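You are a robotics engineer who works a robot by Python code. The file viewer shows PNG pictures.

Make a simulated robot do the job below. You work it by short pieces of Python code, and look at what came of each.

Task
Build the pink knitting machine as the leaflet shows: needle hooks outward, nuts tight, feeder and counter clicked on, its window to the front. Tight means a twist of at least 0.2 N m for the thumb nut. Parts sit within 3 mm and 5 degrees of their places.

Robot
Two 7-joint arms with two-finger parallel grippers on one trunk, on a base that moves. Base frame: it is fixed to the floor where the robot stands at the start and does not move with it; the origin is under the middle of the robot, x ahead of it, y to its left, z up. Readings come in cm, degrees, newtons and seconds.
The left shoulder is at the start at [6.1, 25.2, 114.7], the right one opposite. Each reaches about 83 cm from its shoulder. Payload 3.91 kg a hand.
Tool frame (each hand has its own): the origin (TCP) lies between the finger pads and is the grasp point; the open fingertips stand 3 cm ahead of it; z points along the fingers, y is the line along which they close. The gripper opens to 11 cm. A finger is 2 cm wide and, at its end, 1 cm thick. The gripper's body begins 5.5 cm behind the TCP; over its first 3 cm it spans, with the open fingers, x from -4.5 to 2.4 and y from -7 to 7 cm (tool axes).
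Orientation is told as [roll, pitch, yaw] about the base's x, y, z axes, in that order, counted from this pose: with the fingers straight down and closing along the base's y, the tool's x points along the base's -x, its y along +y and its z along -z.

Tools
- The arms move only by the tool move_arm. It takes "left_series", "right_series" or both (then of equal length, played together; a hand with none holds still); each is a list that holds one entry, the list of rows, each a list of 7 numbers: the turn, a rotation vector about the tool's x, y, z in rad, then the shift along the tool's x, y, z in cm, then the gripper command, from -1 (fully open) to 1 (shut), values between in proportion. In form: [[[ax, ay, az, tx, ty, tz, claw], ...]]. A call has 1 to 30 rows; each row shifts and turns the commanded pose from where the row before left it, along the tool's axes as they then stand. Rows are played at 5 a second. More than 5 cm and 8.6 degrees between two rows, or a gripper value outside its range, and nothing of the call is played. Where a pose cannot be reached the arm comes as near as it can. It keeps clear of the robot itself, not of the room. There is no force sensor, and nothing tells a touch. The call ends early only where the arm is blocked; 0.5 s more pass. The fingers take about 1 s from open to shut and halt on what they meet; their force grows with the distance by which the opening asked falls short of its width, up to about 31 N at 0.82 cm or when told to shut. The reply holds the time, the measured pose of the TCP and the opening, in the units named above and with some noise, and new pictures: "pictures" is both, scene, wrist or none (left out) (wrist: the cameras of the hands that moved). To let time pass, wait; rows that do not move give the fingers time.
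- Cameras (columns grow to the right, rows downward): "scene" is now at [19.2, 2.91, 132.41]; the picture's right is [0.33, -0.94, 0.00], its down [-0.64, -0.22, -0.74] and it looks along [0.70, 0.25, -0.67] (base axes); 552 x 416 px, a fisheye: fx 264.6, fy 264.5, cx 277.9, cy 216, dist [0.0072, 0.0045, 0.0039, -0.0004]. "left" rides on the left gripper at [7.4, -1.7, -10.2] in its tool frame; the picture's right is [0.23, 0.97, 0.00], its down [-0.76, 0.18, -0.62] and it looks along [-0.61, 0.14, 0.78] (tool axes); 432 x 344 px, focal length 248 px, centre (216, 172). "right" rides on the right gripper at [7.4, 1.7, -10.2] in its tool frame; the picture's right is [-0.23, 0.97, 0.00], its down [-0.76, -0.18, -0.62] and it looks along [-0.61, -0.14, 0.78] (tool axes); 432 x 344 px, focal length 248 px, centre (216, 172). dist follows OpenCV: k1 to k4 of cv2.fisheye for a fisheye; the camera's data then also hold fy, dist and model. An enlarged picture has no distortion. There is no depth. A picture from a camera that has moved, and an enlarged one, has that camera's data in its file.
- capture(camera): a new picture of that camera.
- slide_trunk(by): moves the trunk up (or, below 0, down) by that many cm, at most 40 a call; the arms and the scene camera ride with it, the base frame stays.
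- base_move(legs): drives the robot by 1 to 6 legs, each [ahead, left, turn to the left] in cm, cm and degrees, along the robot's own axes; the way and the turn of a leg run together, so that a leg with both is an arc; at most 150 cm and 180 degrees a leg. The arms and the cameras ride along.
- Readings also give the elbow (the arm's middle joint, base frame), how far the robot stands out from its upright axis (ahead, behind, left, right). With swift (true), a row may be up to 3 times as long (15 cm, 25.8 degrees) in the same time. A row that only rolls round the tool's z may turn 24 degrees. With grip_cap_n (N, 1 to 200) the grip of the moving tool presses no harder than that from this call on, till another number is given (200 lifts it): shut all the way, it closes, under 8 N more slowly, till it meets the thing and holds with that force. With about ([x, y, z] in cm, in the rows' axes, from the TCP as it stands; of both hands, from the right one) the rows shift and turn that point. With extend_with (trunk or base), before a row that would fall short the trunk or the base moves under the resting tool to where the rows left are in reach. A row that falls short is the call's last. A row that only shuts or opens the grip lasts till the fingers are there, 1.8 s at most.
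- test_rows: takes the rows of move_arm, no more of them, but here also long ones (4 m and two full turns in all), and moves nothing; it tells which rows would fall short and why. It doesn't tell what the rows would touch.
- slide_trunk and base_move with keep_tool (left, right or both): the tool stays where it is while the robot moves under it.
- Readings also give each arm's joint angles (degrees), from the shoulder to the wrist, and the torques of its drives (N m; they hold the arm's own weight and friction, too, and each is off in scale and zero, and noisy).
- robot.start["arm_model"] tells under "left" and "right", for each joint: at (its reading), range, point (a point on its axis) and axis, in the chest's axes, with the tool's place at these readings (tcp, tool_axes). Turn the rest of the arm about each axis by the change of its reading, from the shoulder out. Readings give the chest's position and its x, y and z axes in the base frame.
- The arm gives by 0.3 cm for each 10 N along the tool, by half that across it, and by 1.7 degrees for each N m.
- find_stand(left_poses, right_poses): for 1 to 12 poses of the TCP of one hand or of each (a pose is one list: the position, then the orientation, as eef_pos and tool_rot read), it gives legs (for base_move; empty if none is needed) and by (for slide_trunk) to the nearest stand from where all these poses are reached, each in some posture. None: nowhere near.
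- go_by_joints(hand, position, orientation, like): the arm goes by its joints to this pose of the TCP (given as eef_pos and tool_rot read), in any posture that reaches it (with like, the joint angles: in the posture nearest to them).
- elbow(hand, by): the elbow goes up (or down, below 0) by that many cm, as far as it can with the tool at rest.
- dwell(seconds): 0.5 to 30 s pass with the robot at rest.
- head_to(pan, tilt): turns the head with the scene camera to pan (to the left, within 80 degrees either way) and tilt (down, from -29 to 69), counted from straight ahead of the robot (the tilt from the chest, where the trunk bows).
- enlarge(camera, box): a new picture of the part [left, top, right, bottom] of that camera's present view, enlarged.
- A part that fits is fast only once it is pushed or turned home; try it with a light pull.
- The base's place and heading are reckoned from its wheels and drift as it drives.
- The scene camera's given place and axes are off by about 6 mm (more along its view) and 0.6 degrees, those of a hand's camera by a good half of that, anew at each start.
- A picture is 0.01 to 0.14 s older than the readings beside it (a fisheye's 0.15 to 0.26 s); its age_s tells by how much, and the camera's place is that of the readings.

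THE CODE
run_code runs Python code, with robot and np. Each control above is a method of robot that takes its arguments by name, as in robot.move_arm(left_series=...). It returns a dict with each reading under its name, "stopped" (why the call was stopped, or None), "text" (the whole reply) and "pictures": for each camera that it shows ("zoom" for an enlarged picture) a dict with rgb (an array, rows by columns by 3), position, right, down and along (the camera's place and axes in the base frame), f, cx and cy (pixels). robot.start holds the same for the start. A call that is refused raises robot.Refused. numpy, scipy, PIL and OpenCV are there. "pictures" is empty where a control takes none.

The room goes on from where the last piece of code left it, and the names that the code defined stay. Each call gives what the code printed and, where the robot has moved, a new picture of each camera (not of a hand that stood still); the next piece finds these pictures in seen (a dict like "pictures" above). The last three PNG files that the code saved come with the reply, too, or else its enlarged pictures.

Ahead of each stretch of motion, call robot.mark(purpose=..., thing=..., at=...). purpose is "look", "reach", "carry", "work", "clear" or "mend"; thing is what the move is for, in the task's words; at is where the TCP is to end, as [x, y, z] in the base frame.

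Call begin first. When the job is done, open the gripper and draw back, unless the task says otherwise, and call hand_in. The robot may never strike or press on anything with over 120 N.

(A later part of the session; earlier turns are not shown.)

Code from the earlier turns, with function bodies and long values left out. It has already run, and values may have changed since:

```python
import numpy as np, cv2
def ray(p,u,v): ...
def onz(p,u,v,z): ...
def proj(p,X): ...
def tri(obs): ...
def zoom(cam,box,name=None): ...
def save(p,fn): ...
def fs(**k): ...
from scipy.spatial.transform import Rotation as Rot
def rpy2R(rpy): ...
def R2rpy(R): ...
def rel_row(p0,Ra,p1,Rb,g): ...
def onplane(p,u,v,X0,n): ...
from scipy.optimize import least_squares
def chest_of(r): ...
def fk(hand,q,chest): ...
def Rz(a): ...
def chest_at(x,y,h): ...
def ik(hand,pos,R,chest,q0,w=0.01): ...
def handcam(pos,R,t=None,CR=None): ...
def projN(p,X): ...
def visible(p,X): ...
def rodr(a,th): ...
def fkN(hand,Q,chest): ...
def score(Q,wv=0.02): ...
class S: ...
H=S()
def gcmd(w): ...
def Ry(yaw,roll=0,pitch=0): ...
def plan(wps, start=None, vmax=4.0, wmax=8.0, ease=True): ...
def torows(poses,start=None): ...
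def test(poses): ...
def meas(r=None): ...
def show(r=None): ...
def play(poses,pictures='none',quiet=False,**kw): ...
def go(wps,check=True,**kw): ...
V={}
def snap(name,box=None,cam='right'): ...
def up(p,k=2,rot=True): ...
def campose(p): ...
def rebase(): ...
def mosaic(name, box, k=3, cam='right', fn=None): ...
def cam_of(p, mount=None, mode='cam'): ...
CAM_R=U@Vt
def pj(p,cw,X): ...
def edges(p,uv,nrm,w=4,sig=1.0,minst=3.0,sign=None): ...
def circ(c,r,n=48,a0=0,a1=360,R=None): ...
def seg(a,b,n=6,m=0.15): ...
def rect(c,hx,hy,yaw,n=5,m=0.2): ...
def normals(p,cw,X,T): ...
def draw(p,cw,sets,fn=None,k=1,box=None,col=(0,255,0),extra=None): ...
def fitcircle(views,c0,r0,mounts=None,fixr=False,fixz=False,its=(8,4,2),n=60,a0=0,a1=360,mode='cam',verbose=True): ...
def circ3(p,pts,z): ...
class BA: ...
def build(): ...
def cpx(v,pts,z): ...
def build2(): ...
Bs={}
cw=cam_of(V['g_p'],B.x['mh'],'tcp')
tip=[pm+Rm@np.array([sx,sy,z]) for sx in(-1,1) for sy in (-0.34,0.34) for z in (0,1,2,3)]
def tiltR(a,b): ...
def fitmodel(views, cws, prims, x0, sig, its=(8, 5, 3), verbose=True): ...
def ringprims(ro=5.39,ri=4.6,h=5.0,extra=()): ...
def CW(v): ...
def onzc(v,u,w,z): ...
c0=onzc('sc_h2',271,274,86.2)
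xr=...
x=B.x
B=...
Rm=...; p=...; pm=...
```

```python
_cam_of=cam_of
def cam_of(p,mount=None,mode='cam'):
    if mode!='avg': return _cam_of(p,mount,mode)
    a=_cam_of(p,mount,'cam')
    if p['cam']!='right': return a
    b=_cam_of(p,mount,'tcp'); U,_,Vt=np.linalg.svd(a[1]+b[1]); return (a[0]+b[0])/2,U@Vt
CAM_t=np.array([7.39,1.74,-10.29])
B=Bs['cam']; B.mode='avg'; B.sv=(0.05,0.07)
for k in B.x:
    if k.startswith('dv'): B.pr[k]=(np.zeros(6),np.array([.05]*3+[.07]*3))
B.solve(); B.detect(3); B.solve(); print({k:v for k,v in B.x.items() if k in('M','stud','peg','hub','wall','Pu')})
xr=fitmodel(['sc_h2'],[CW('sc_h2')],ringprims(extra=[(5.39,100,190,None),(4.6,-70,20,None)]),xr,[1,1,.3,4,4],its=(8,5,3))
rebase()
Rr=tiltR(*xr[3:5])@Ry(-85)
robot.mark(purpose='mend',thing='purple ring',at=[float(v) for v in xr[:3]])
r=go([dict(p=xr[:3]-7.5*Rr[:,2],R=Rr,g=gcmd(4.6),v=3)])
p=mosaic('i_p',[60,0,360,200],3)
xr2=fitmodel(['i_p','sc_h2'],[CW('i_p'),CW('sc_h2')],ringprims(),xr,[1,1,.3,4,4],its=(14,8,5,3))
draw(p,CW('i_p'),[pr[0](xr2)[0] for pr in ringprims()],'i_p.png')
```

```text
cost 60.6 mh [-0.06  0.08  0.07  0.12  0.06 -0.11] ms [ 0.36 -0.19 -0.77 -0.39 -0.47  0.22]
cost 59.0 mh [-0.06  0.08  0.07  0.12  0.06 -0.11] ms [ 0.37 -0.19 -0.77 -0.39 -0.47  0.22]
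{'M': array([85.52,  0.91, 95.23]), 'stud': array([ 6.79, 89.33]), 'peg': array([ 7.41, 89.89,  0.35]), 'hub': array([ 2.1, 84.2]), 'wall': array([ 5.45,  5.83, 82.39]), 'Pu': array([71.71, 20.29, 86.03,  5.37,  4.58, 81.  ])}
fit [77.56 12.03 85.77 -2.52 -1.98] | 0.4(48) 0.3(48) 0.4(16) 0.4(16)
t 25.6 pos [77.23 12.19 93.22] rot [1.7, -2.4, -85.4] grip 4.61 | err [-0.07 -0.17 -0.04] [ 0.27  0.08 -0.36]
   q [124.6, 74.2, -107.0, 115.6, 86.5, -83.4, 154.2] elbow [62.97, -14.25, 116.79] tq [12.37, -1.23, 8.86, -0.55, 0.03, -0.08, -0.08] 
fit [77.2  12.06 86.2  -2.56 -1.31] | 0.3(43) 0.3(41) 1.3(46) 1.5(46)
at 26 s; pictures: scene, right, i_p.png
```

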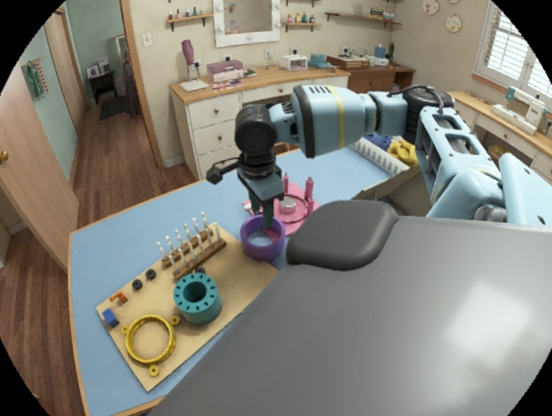

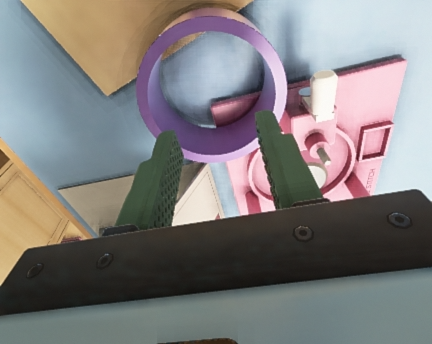

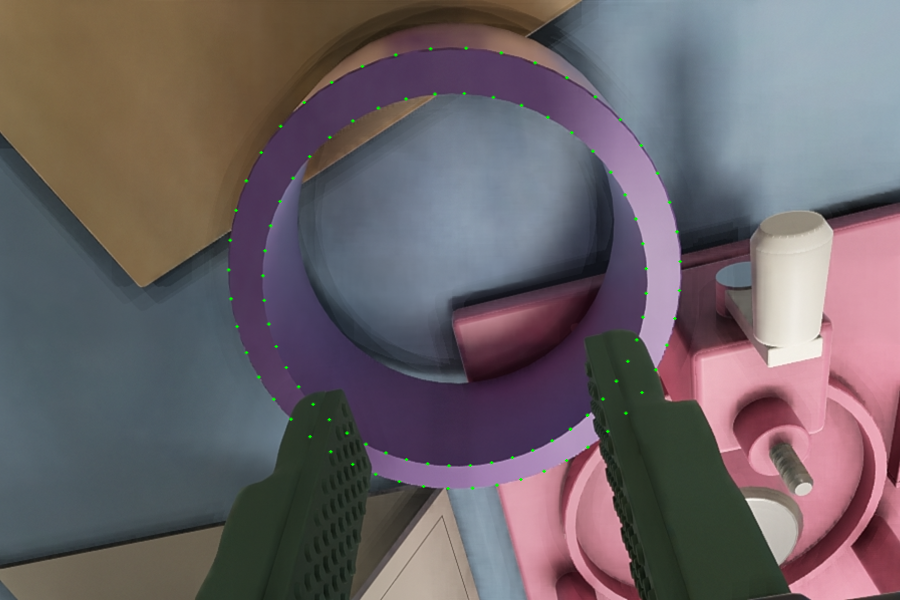

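```python
rebase()
Rr=tiltR(*xr2[3:5])@Ry(-85)
gp=xr2[:3]+0.4*Rr[:,2]
r=go([dict(p=gp-3*Rr[:,2],R=Rr,v=3),dict(p=gp,g=gcmd(5.0),v=2)])
r=play([(H.pos,H.R,gcmd(7.6))])
p=mosaic('j_p',[20,0,420,210],2)
xj=fitmodel(['j_p'],[CW('j_p')],ringprims(),xr2,[1,1,.5,4,4],its=(14,8,5,3))
pm,Rm=meas(); print('in tool',Rm.T@(xj[:3]-pm),Rm.T@tiltR(*xj[3:5])[:,2])
draw(p,CW('j_p'),[pr[0](xj)[0] for pr in ringprims()],'j_p.png')
```

```text
t 26.8 pos [77.2  12.02 85.7 ] rot [1.0, -2.8, -85.0] grip 4.99 | err [-0.01 -0.03 -0.1 ] [-0.14  0.07  0.02]
   q [116.4, 72.3, -109.0, 112.9, 80.6, -75.1, 154.8] elbow [63.32, -13.44, 114.17] tq [11.53, 0.67, 8.33, 0.34, -0.11, -0.06, -0.1] 
t 32.0 pos [77.32 12.13 85.73] rot [1.0, -2.8, -85.0] grip 6.31 | err [ 0.11  0.08 -0.07] [-0.14  0.07  0.02]
   q [116.5, 72.3, -109.0, 112.9, 80.7, -75.3, 154.8] elbow [63.65, -13.66, 113.96] tq [11.96, -0.06, 8.28, 0.0, -0.11, -0.04, -0.03] 
fit [77.36 12.1  86.2  -2.34 -1.36] | 0.4(27) 0.3(25)
in tool [-0.06  0.04 -0.46] [-0.01 -0.   -1.  ]
at 33 s; pictures: scene, right, j_p.png
```

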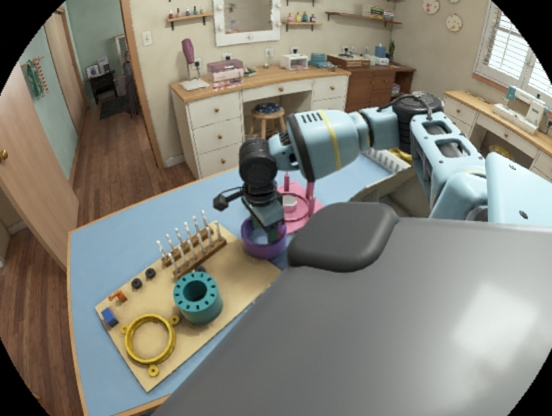

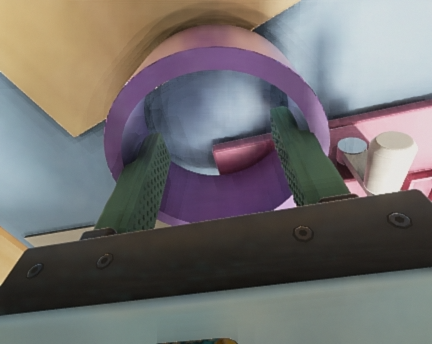

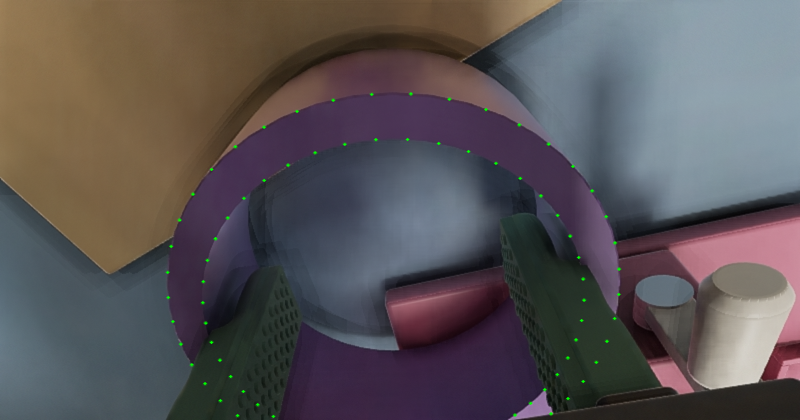

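```python
rebase()
robot.mark(purpose='carry',thing='purple ring',at=[85.5,0.9,86.1])
r=go([dict(p=H.pos+[0,0,2.0],R=Ry(-85),v=1.0)])
def inhand(name,x_tool,prims,box=[80,0,352,200],k=3,its=(12,8,5,3),sig=[1,1,1,4,4]):
    p=mosaic(name,box,k); pm,Rm=meas(); x0=np.r_[pm+Rm@x_tool,0,0]
    x=fitmodel([name],[CW(name)],prims,x0,sig,its=its)
    print('in tool',Rm.T@(x[:3]-pm),'tilt',x[3:5]); draw(p,CW(name),[pr[0](x)[0] for pr in prims],name+'.png'); return x
RP=ringprims(extra=[(5.39,60,130,None),(4.6,215,335,None)])
xk=inhand('k_p',np.array([-0.06,0.04,-0.46]),RP)
```

```text
t 34.6 pos [77.38 12.08 87.66] rot [0.1, 0.0, -85.0] grip 6.31 | err [ 0.06 -0.05 -0.07] [ 0.01 -0.1  -0.  ]
   q [117.8, 74.1, -106.8, 112.9, 84.6, -76.1, 152.0] elbow [62.92, -14.46, 114.35] tq [11.86, -0.37, 8.44, -0.04, -0.04, -0.01, -0.06] 
fit [77.4  12.11 88.22  0.16 -0.54] | 0.5(24) 0.4(23) 1.0(15) 1.1(13)
in tool [ 0.03  0.02 -0.56] tilt [ 0.16 -0.54]
at 36 s; pictures: scene, right, k_p.png
```

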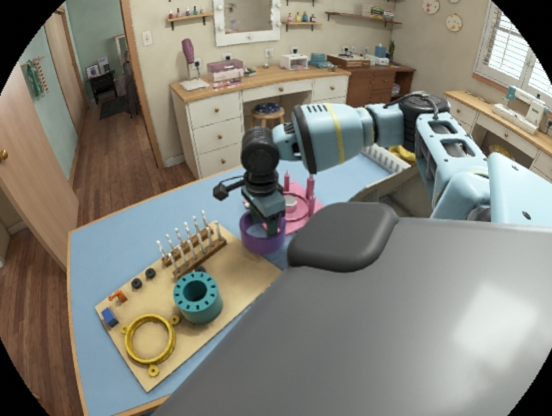

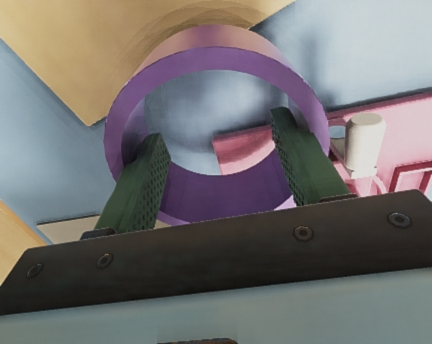

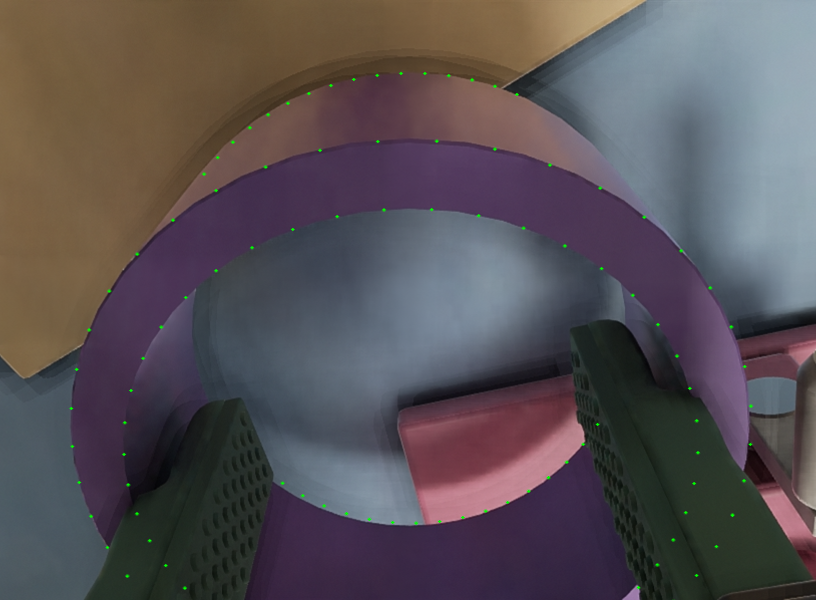

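```python
rebase(); p0=H.pos.copy(); Mc=np.r_[B.x['M'][:2],0]
r=go([dict(p=[p0[0],p0[1],94.6],v=2.5),dict(p=[p0[0]+1.2,p0[1]-1.6,95.6],v=2.5),dict(p=Mc+[-.6,.8,95.6],v=3),dict(p=Mc+[0,0,94.8],v=1.5),dict(p=Mc+[0,0,91.5],v=1.5)])
xl=inhand('l_p',np.array([0.03,0.02,-0.5]),RP)
snap('sc_l',[244,152,334,242],'scene'); save(up(V['sc_l'],2,False),'x1.png')
```

```text
t 41.0 pos [85.37  0.74 91.62] rot [0.1, 0.0, -85.0] grip 6.31 | err [-0.15 -0.17  0.12] [0. 0. 0.]
   q [118.8, 80.7, -101.0, 93.7, 89.9, -82.1, 125.6] elbow [60.46, -16.64, 114.78] tq [10.72, -1.22, 9.03, -0.6, -0.04, 0.05, -0.06] 
fit [85.38  0.81 91.98  0.44 -0.03] | 0.4(25) 0.5(22) 0.4(16) 3.4(10)
in tool [ 0.07  0.02 -0.36] tilt [ 0.44 -0.03]
at 44 s; pictures: scene, right, l_p.png, x1.png
```

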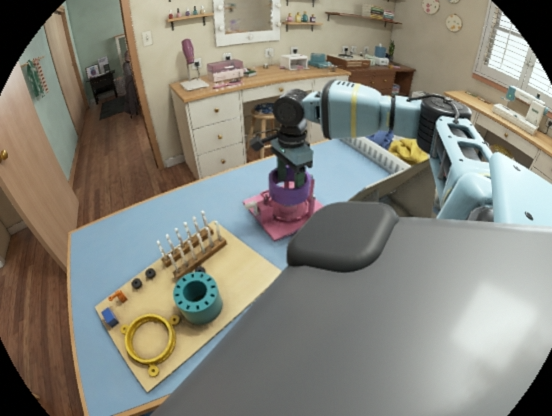

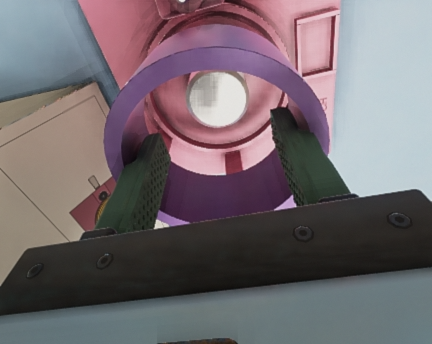

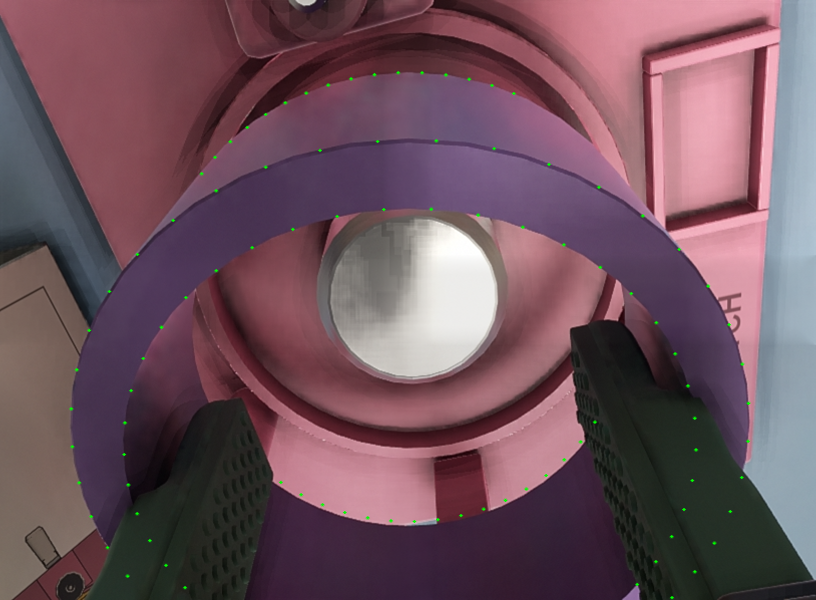

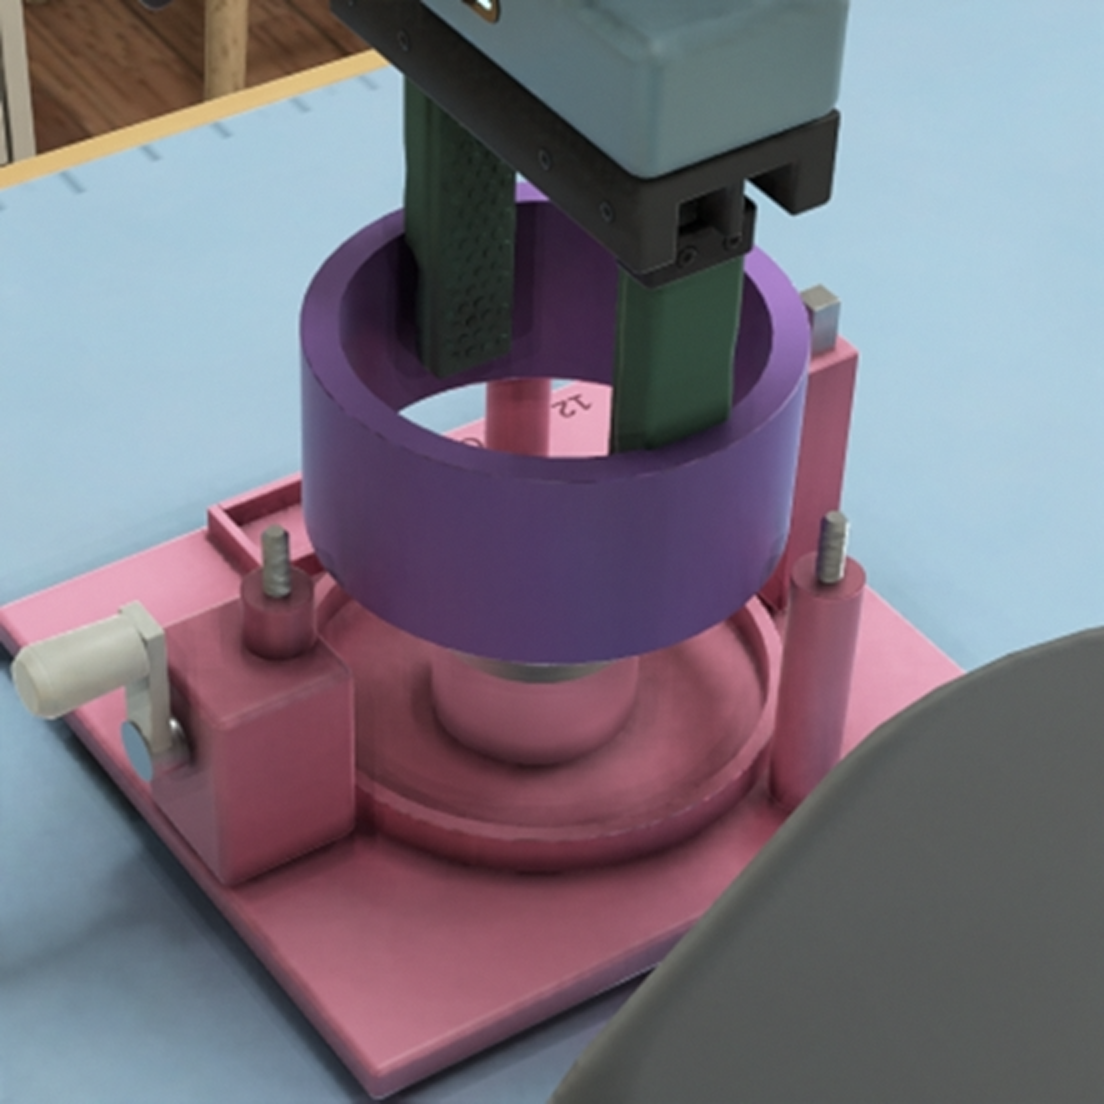

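```python
MW=dict(hub=(2.1,0.0),wi=(5.45,-1.81),wo=(5.83,-1.81))
def machprims(a0=0,a1=360,hub=(0,360)):
    return [(lambda x:circ(x[:3],2.1,36,*hub),),(lambda x:circ(x[:3]+[0,0,-1.81],5.45,36,a0,a1),),(lambda x:circ(x[:3]+[0,0,-1.81],5.83,36,a0,a1),)]
M0=np.r_[B.x['M'][:2],84.2]
xm=fitmodel(['l_p'],[CW('l_p')],machprims(200,350),M0,[.3,.3,.3],its=(8,5,3))
xs=fitmodel(['sc_l'],[CW('sc_l')],machprims(125,255)[1:]+[(lambda x:circ(x[:3]+[0,0,-2.65],2.36,16,90,210),)],M0,[.3,.3,.03],its=(5,3))
RPs=ringprims(extra=[(5.39,80,220,None)])
xls=fitmodel(['sc_l'],[CW('sc_l')],RPs,xl,[.5,.5,.03,1,1],its=(8,5,3))
def bot(x,h=5.0): return x[:3]-h*tiltR(*x[3:5])[:,2]
print('hand',bot(xl)-xm,'scene',bot(xls)-xs)
draw(V['l_p'],CW('l_p'),[pr[0](xm)[0] for pr in machprims()],'x2.png',k=1.5)
draw(V['sc_l'],CW('sc_l'),[pr[0](xs)[0] for pr in machprims(125,255)]+[pr[0](xls)[0] for pr in RPs],'x1.png',k=2)
```

```text
fit [85.48  0.89 84.11] | 0.2(36) 0.2(33) 0.4(31)
fit [85.52  0.94 84.2 ] | 0.2(34) 0.7(35) 1.4(16)
fit [85.6   0.72 91.93  0.52  0.26] | 0.4(37) 0.4(39) 1.6(16)
hand [-0.1  -0.04  2.88] scene [ 0.06 -0.18  2.73]
at 44 s; pictures: x2.png, x1.png
```

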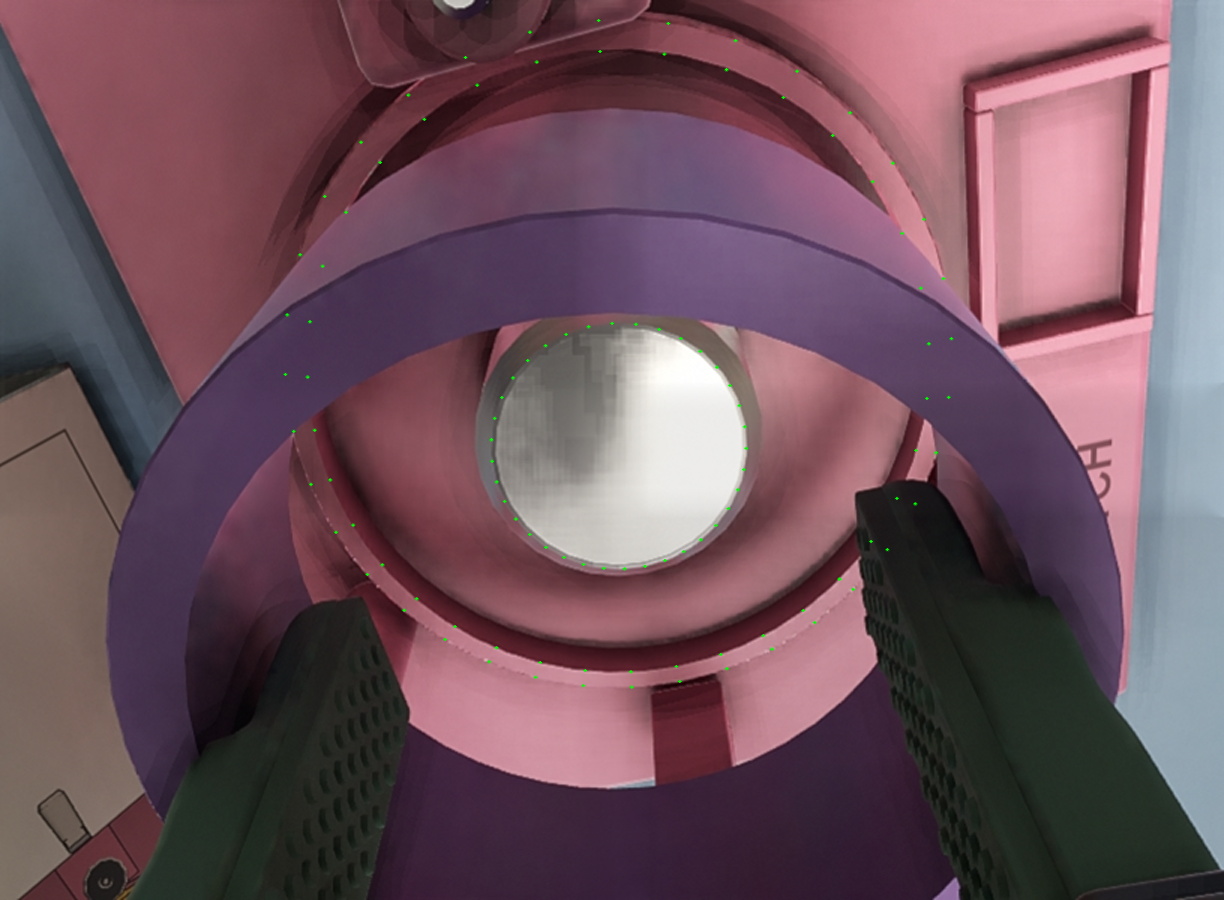

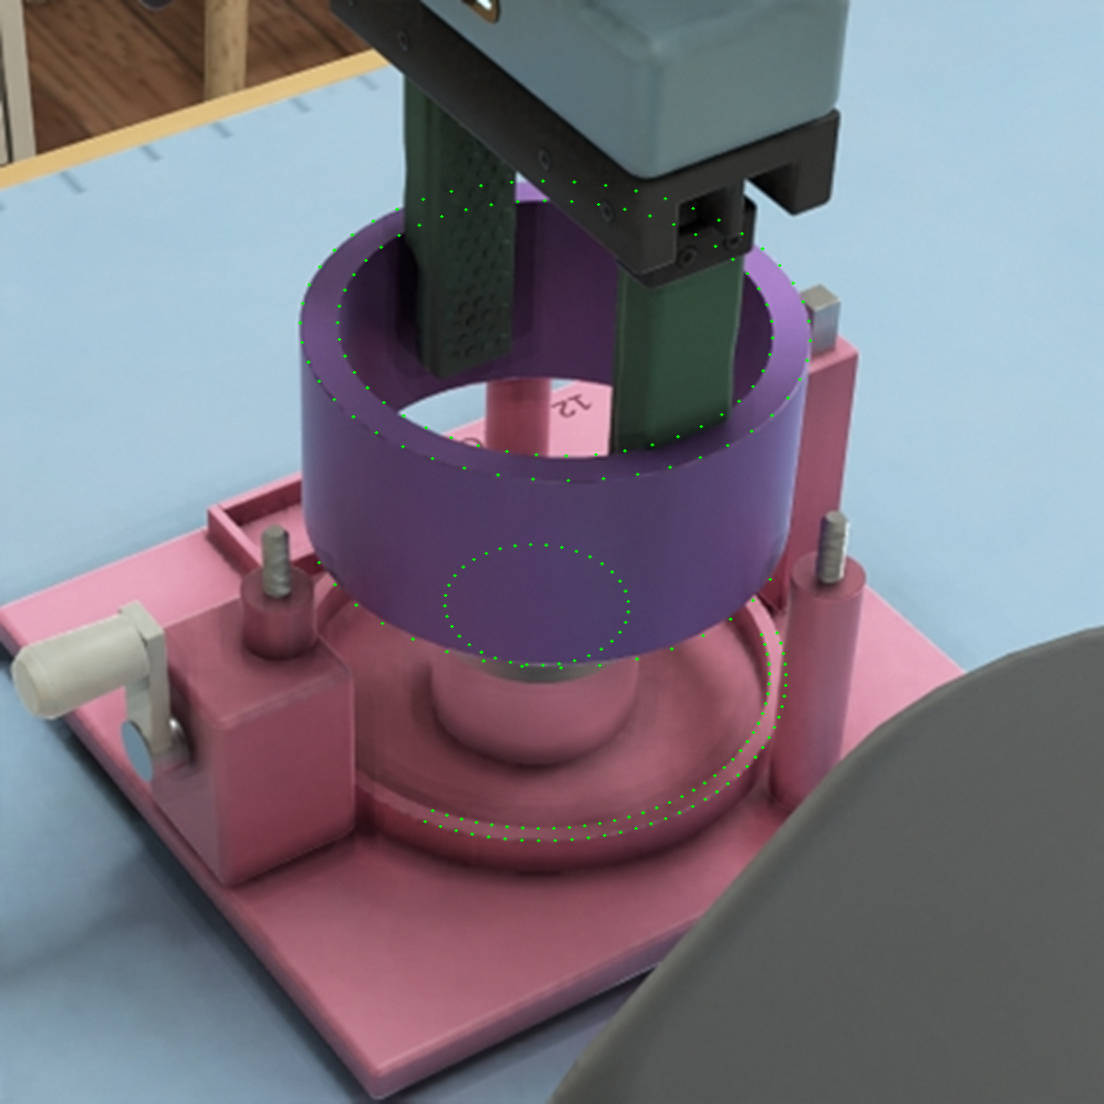

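```python
p0=H.pos.copy()
r=go([dict(p=p0+[0.1,0.07,-1.0],v=1.0),dict(p=p0+[0.1,0.07,-4.4],v=1.5)])
p=mosaic('m_p',[80,0,352,200],3); snap('sc_n',[244,152,334,242],'scene')
pm,Rm=meas()
xl=fitmodel(['m_p'],[CW('m_p')],RP,np.r_[pm+Rm@np.array([0.07,0.02,-0.4]),0.4,0],[.3,.3,.3,1,1])
xm=fitmodel(['m_p'],[CW('m_p')],[(lambda x:circ(x[:3],2.1,48),)],M0,[.3,.3,.3],its=(14,8,5,3))
xs=fitmodel(['sc_n'],[CW('sc_n')],machprims(125,215)[1:],M0,[.3,.3,.03],its=(4,3))
xls=fitmodel(['sc_n'],[CW('sc_n')],RPs,xl,[.5,.5,.03,1,1],its=(8,5,3))
print('hand',bot(xl)-xm,'scene',bot(xls)-xs)
draw(V['m_p'],CW('m_p'),[pr[0](xm)[0] for pr in machprims()],'x2.png',k=1.5)
draw(V['sc_n'],CW('sc_n'),[],'x1.png',k=3,box=[100,150,480,500])
```

```text
t 47.9 pos [85.47  0.83 87.14] rot [0.0, 0.0, -85.0] grip 6.31 | err [-0.15 -0.15  0.04] [-0.01  0.1  -0.  ]
   q [114.7, 78.7, -104.7, 91.6, 89.4, -74.7, 125.5] elbow [61.1, -16.24, 114.18] tq [11.39, 0.86, 9.2, -0.35, -0.06, 0.02, -0.03] 
fit [85.52  0.86 87.62  0.49  0.24] | 0.9(25) 0.2(22) 0.3(16) 0.7(15)
fit [85.51  0.83 84.15] | 0.2(48)
fit [85.55  0.9  84.2 ] | 0.2(33) 1.2(35)
fit [85.63  0.86 87.58  0.56  0.14] | 0.6(40) 0.3(40) 1.9(14)
hand [-0.01  0.08 -1.52] scene [ 0.07  0.02 -1.62]
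at 50 s; pictures: scene, right, m_p.png, x2.png, x1.png
```

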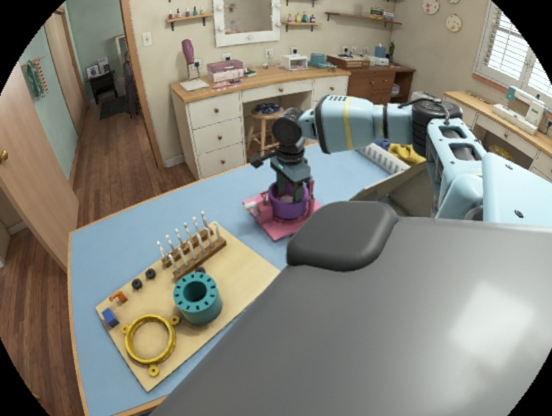

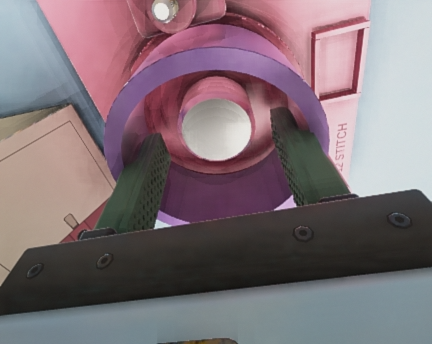

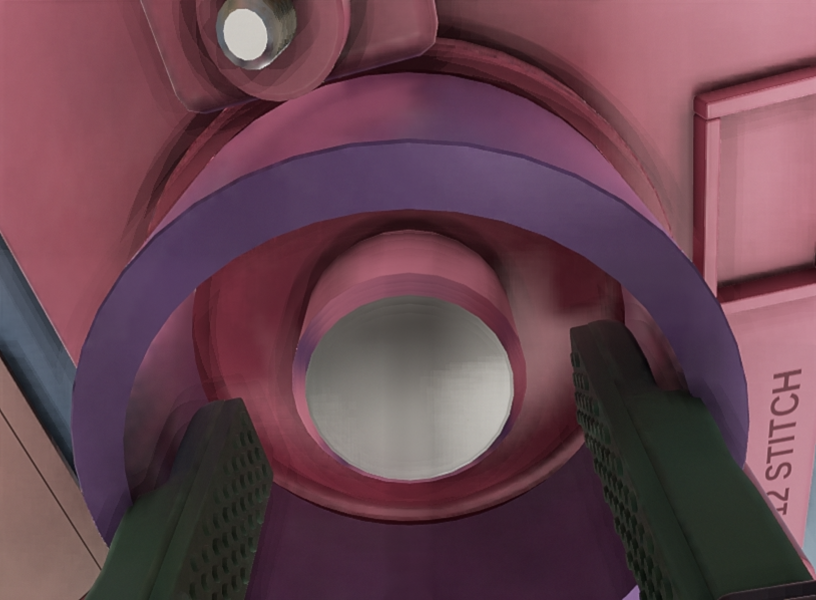

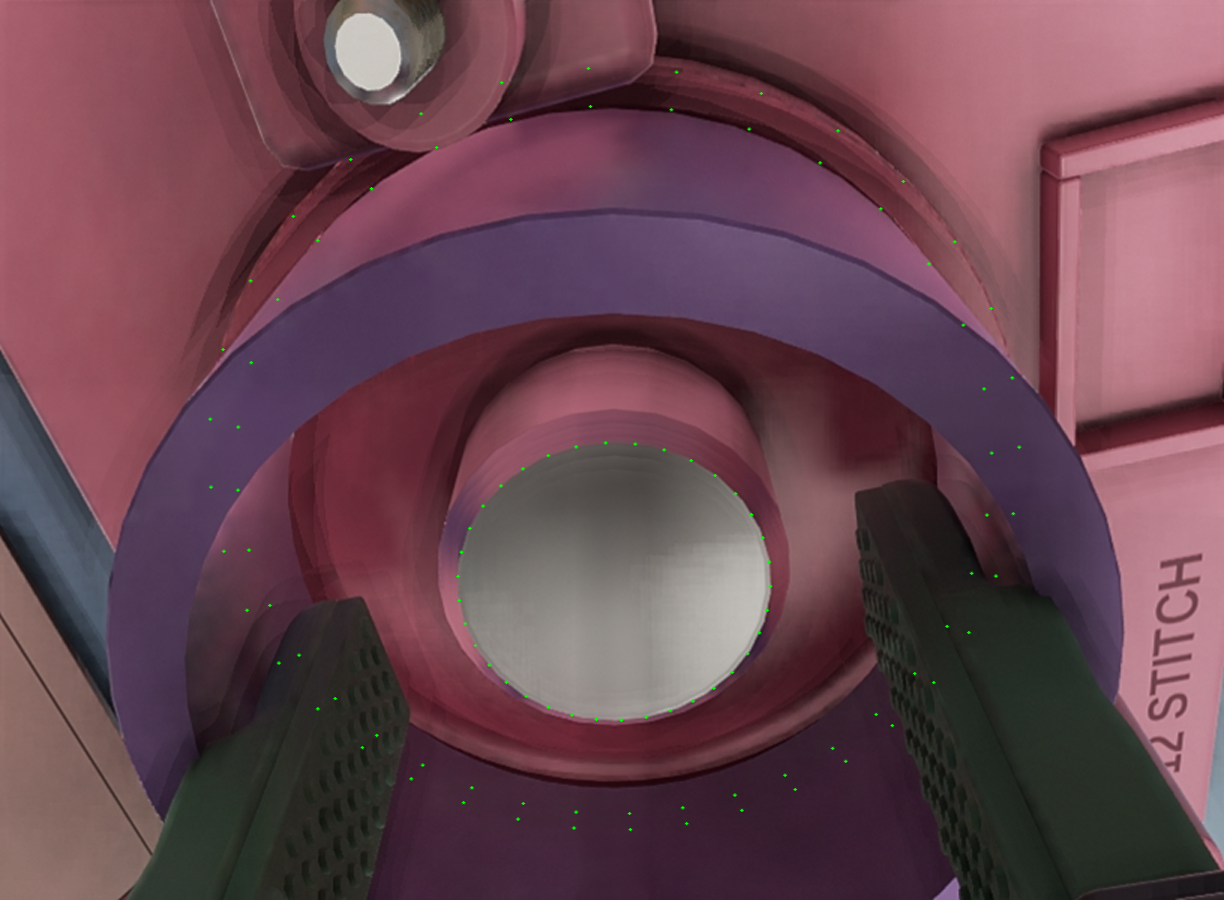

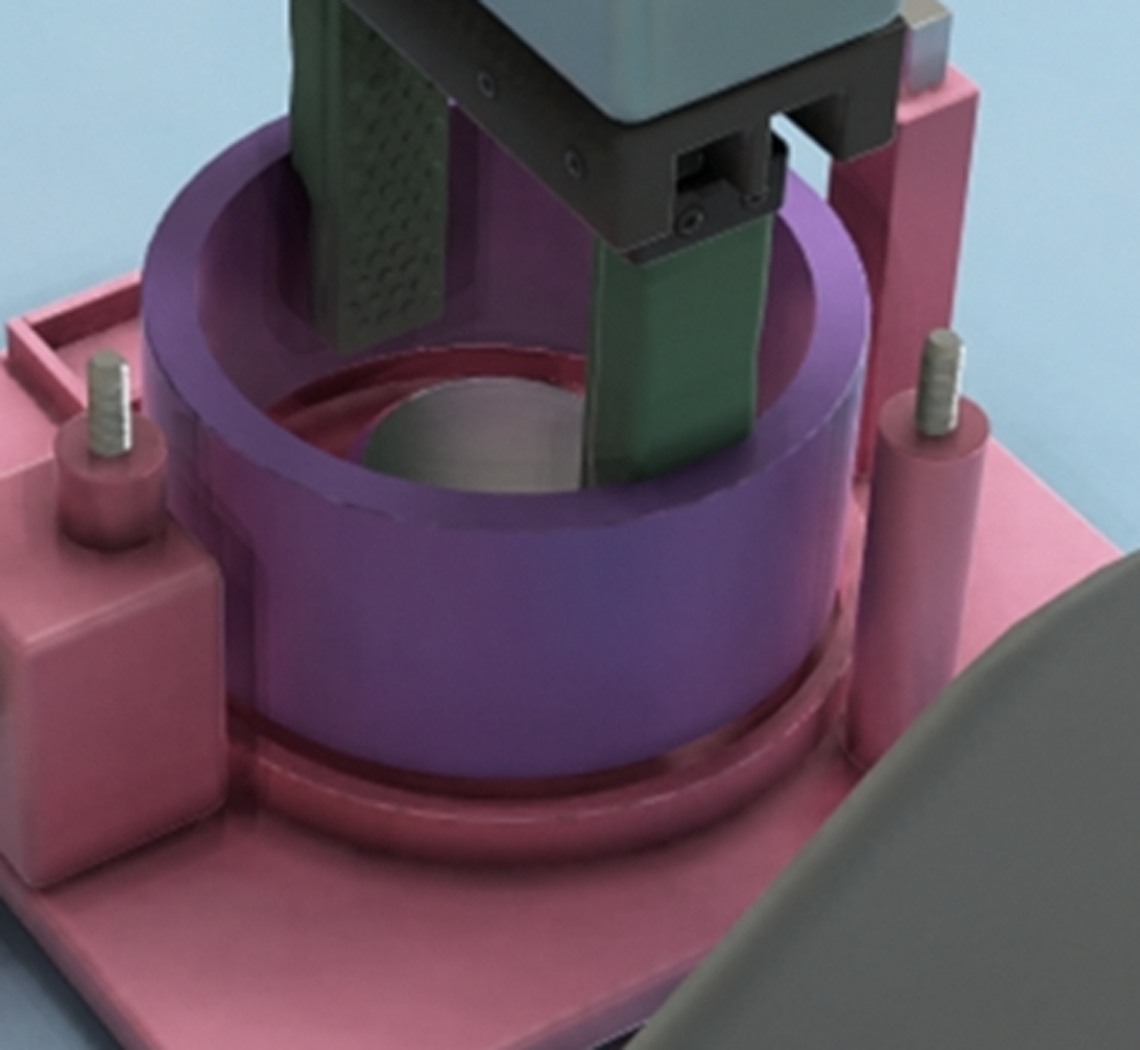

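```python
p0=H.pos.copy()
r=go([dict(p=p0+[0.0,-0.06,-0.1],t=1),dict(p=p0+[0.0,-0.06,-1.15],v=0.5)])
p=mosaic('n_p',[80,0,352,200],3); snap('sc_o',[244,152,334,242],'scene')
pm,Rm=meas()
xl=fitmodel(['n_p'],[CW('n_p')],RP[:3],np.r_[pm+Rm@np.array([0.07,0.02,-0.4]),0.4,0],[.3,.3,.3,1,1])
xm=fitmodel(['n_p'],[CW('n_p')],[(lambda x:circ(x[:3],2.1,48),)],M0,[.3,.3,.3],its=(14,8,5,3))
print('hand',bot(xl)-xm,Rm.T@(xl[:3]-pm))
draw(V['sc_o'],CW('sc_o'),[],'x1.png',k=3,box=[100,150,480,500])
```

```text
t 53.5 pos [85.45  0.96 86.1 ] rot [0.1, 0.0, -85.0] grip 6.31 | err [-0.17  0.04  0.15] [0. 0. 0.]
   q [113.4, 78.2, -104.9, 90.9, 89.2, -73.1, 125.5] elbow [61.04, -15.76, 114.13] tq [11.43, -0.08, 8.63, -0.81, -0.03, 0.09, -0.01] 
fit [85.58  0.96 86.6  -0.38  0.92] | 0.3(24) 0.8(23) 0.8(14)
fit [85.53  0.87 84.13] | 0.2(48)
hand [-0.03  0.06 -2.53] [-0.01  0.13 -0.5 ]
at 56 s; pictures: scene, right, n_p.png, x1.png
```

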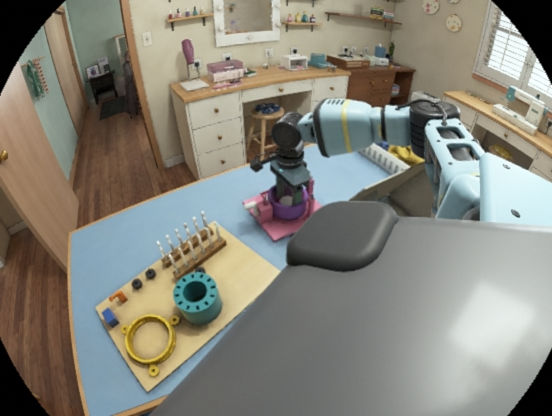

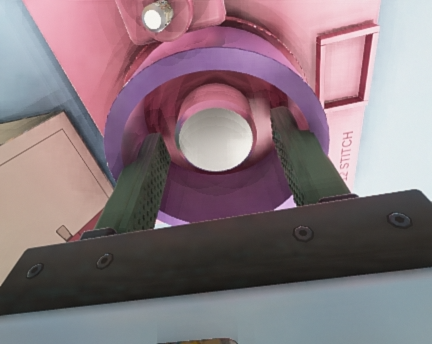

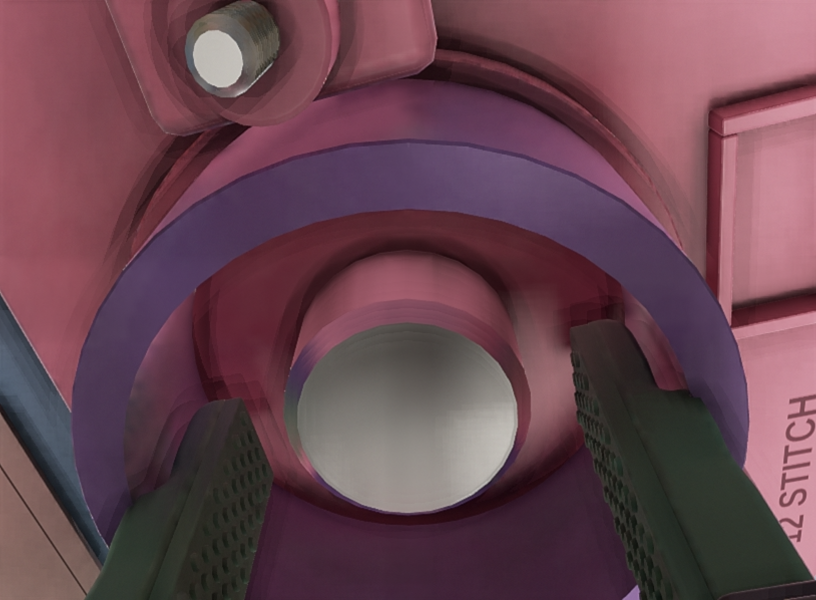

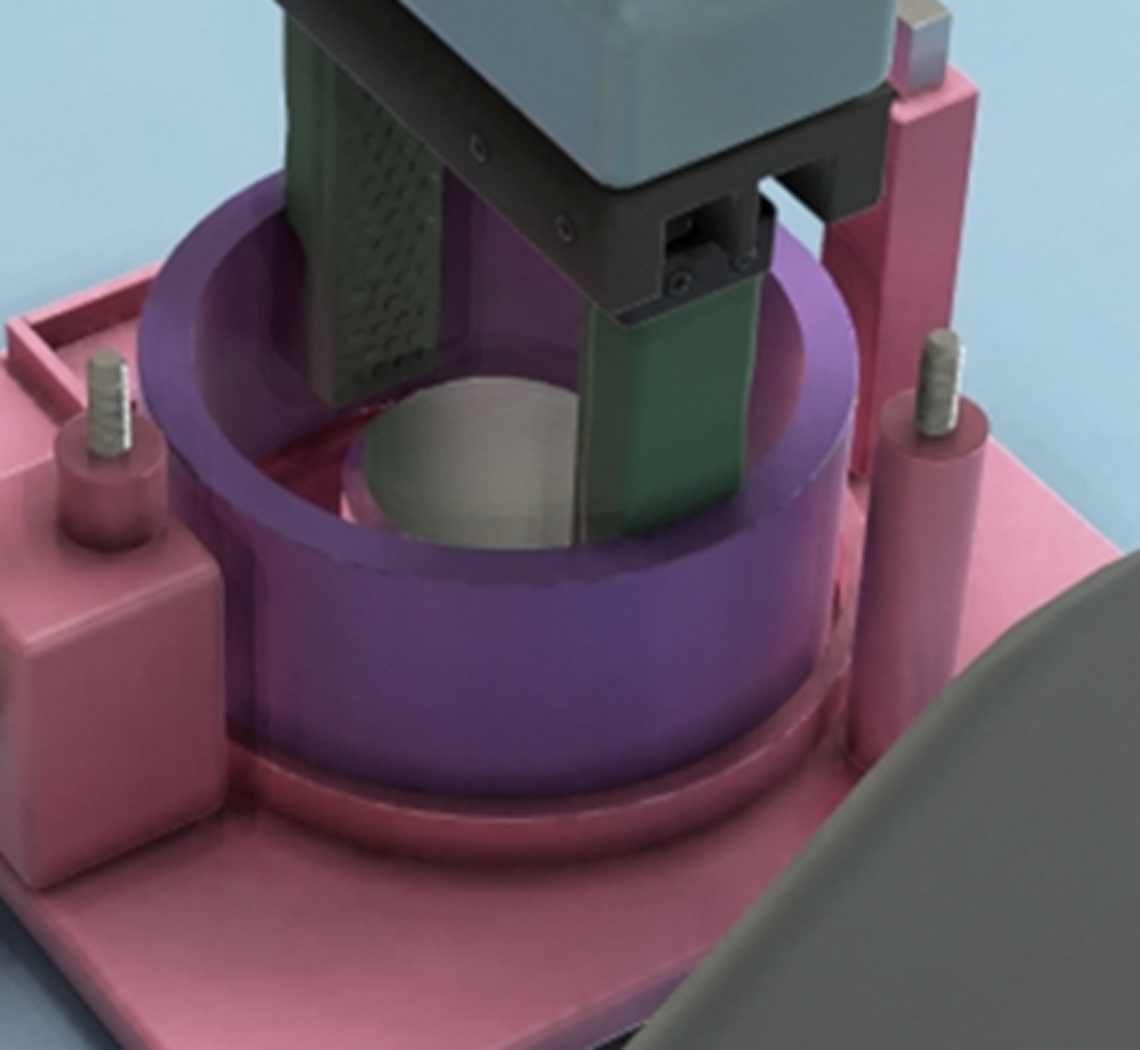

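```python
robot.mark(purpose='clear',thing='purple ring',at=[85.5,0.9,94])
r=play([(H.pos,H.R,gcmd(5.5))],quiet=True)
r=go([dict(p=H.pos+[0,0,8],v=2.7)])
p=mosaic('o_p',[80,0,400,200],3); snap('sc_q',[165,262,235,332],'scene'); snap('sc_r',[244,162,326,244],'scene')
xl=fitmodel(['o_p'],[CW('o_p')],RP[:2],[85.5,0.9,86.55,0,0],[.3,.3,.3,1,1])
xm=fitmodel(['o_p'],[CW('o_p')],[(lambda x:circ(x[:3],2.1,48),)],M0,[.3,.3,.3],its=(14,8,5,3))
xls=fitmodel(['sc_r'],[CW('sc_r')],RP[:2],xl,[.5,.5,.05,1,1],its=(8,5,3))
save(up(V['sc_q'],2,False),'x1.png'); save(up(V['sc_r'],2,False),'x2.png')
```

```text
t 58.3 pos [85.54  0.99 94.35] rot [0.1, 0.0, -85.0] grip 5.53 | err [-0.08  0.07  0.4 ] [0. 0. 0.]
   q [119.5, 80.5, -98.0, 93.7, 90.4, -86.0, 125.8] elbow [60.18, -16.62, 115.34] tq [10.92, -1.54, 8.64, -1.03, 0.02, -0.1, -0.08] 
fit [85.53  0.97 86.38  0.01  0.2 ] | 0.3(45) 0.1(46)
fit [85.49  0.78 83.94] | 0.4(48)
fit [85.64  0.93 86.34  0.3   0.21] | 0.3(45) 0.2(45)
at 58 s; pictures: scene, right, o_p.png, x1.png, x2.png
```

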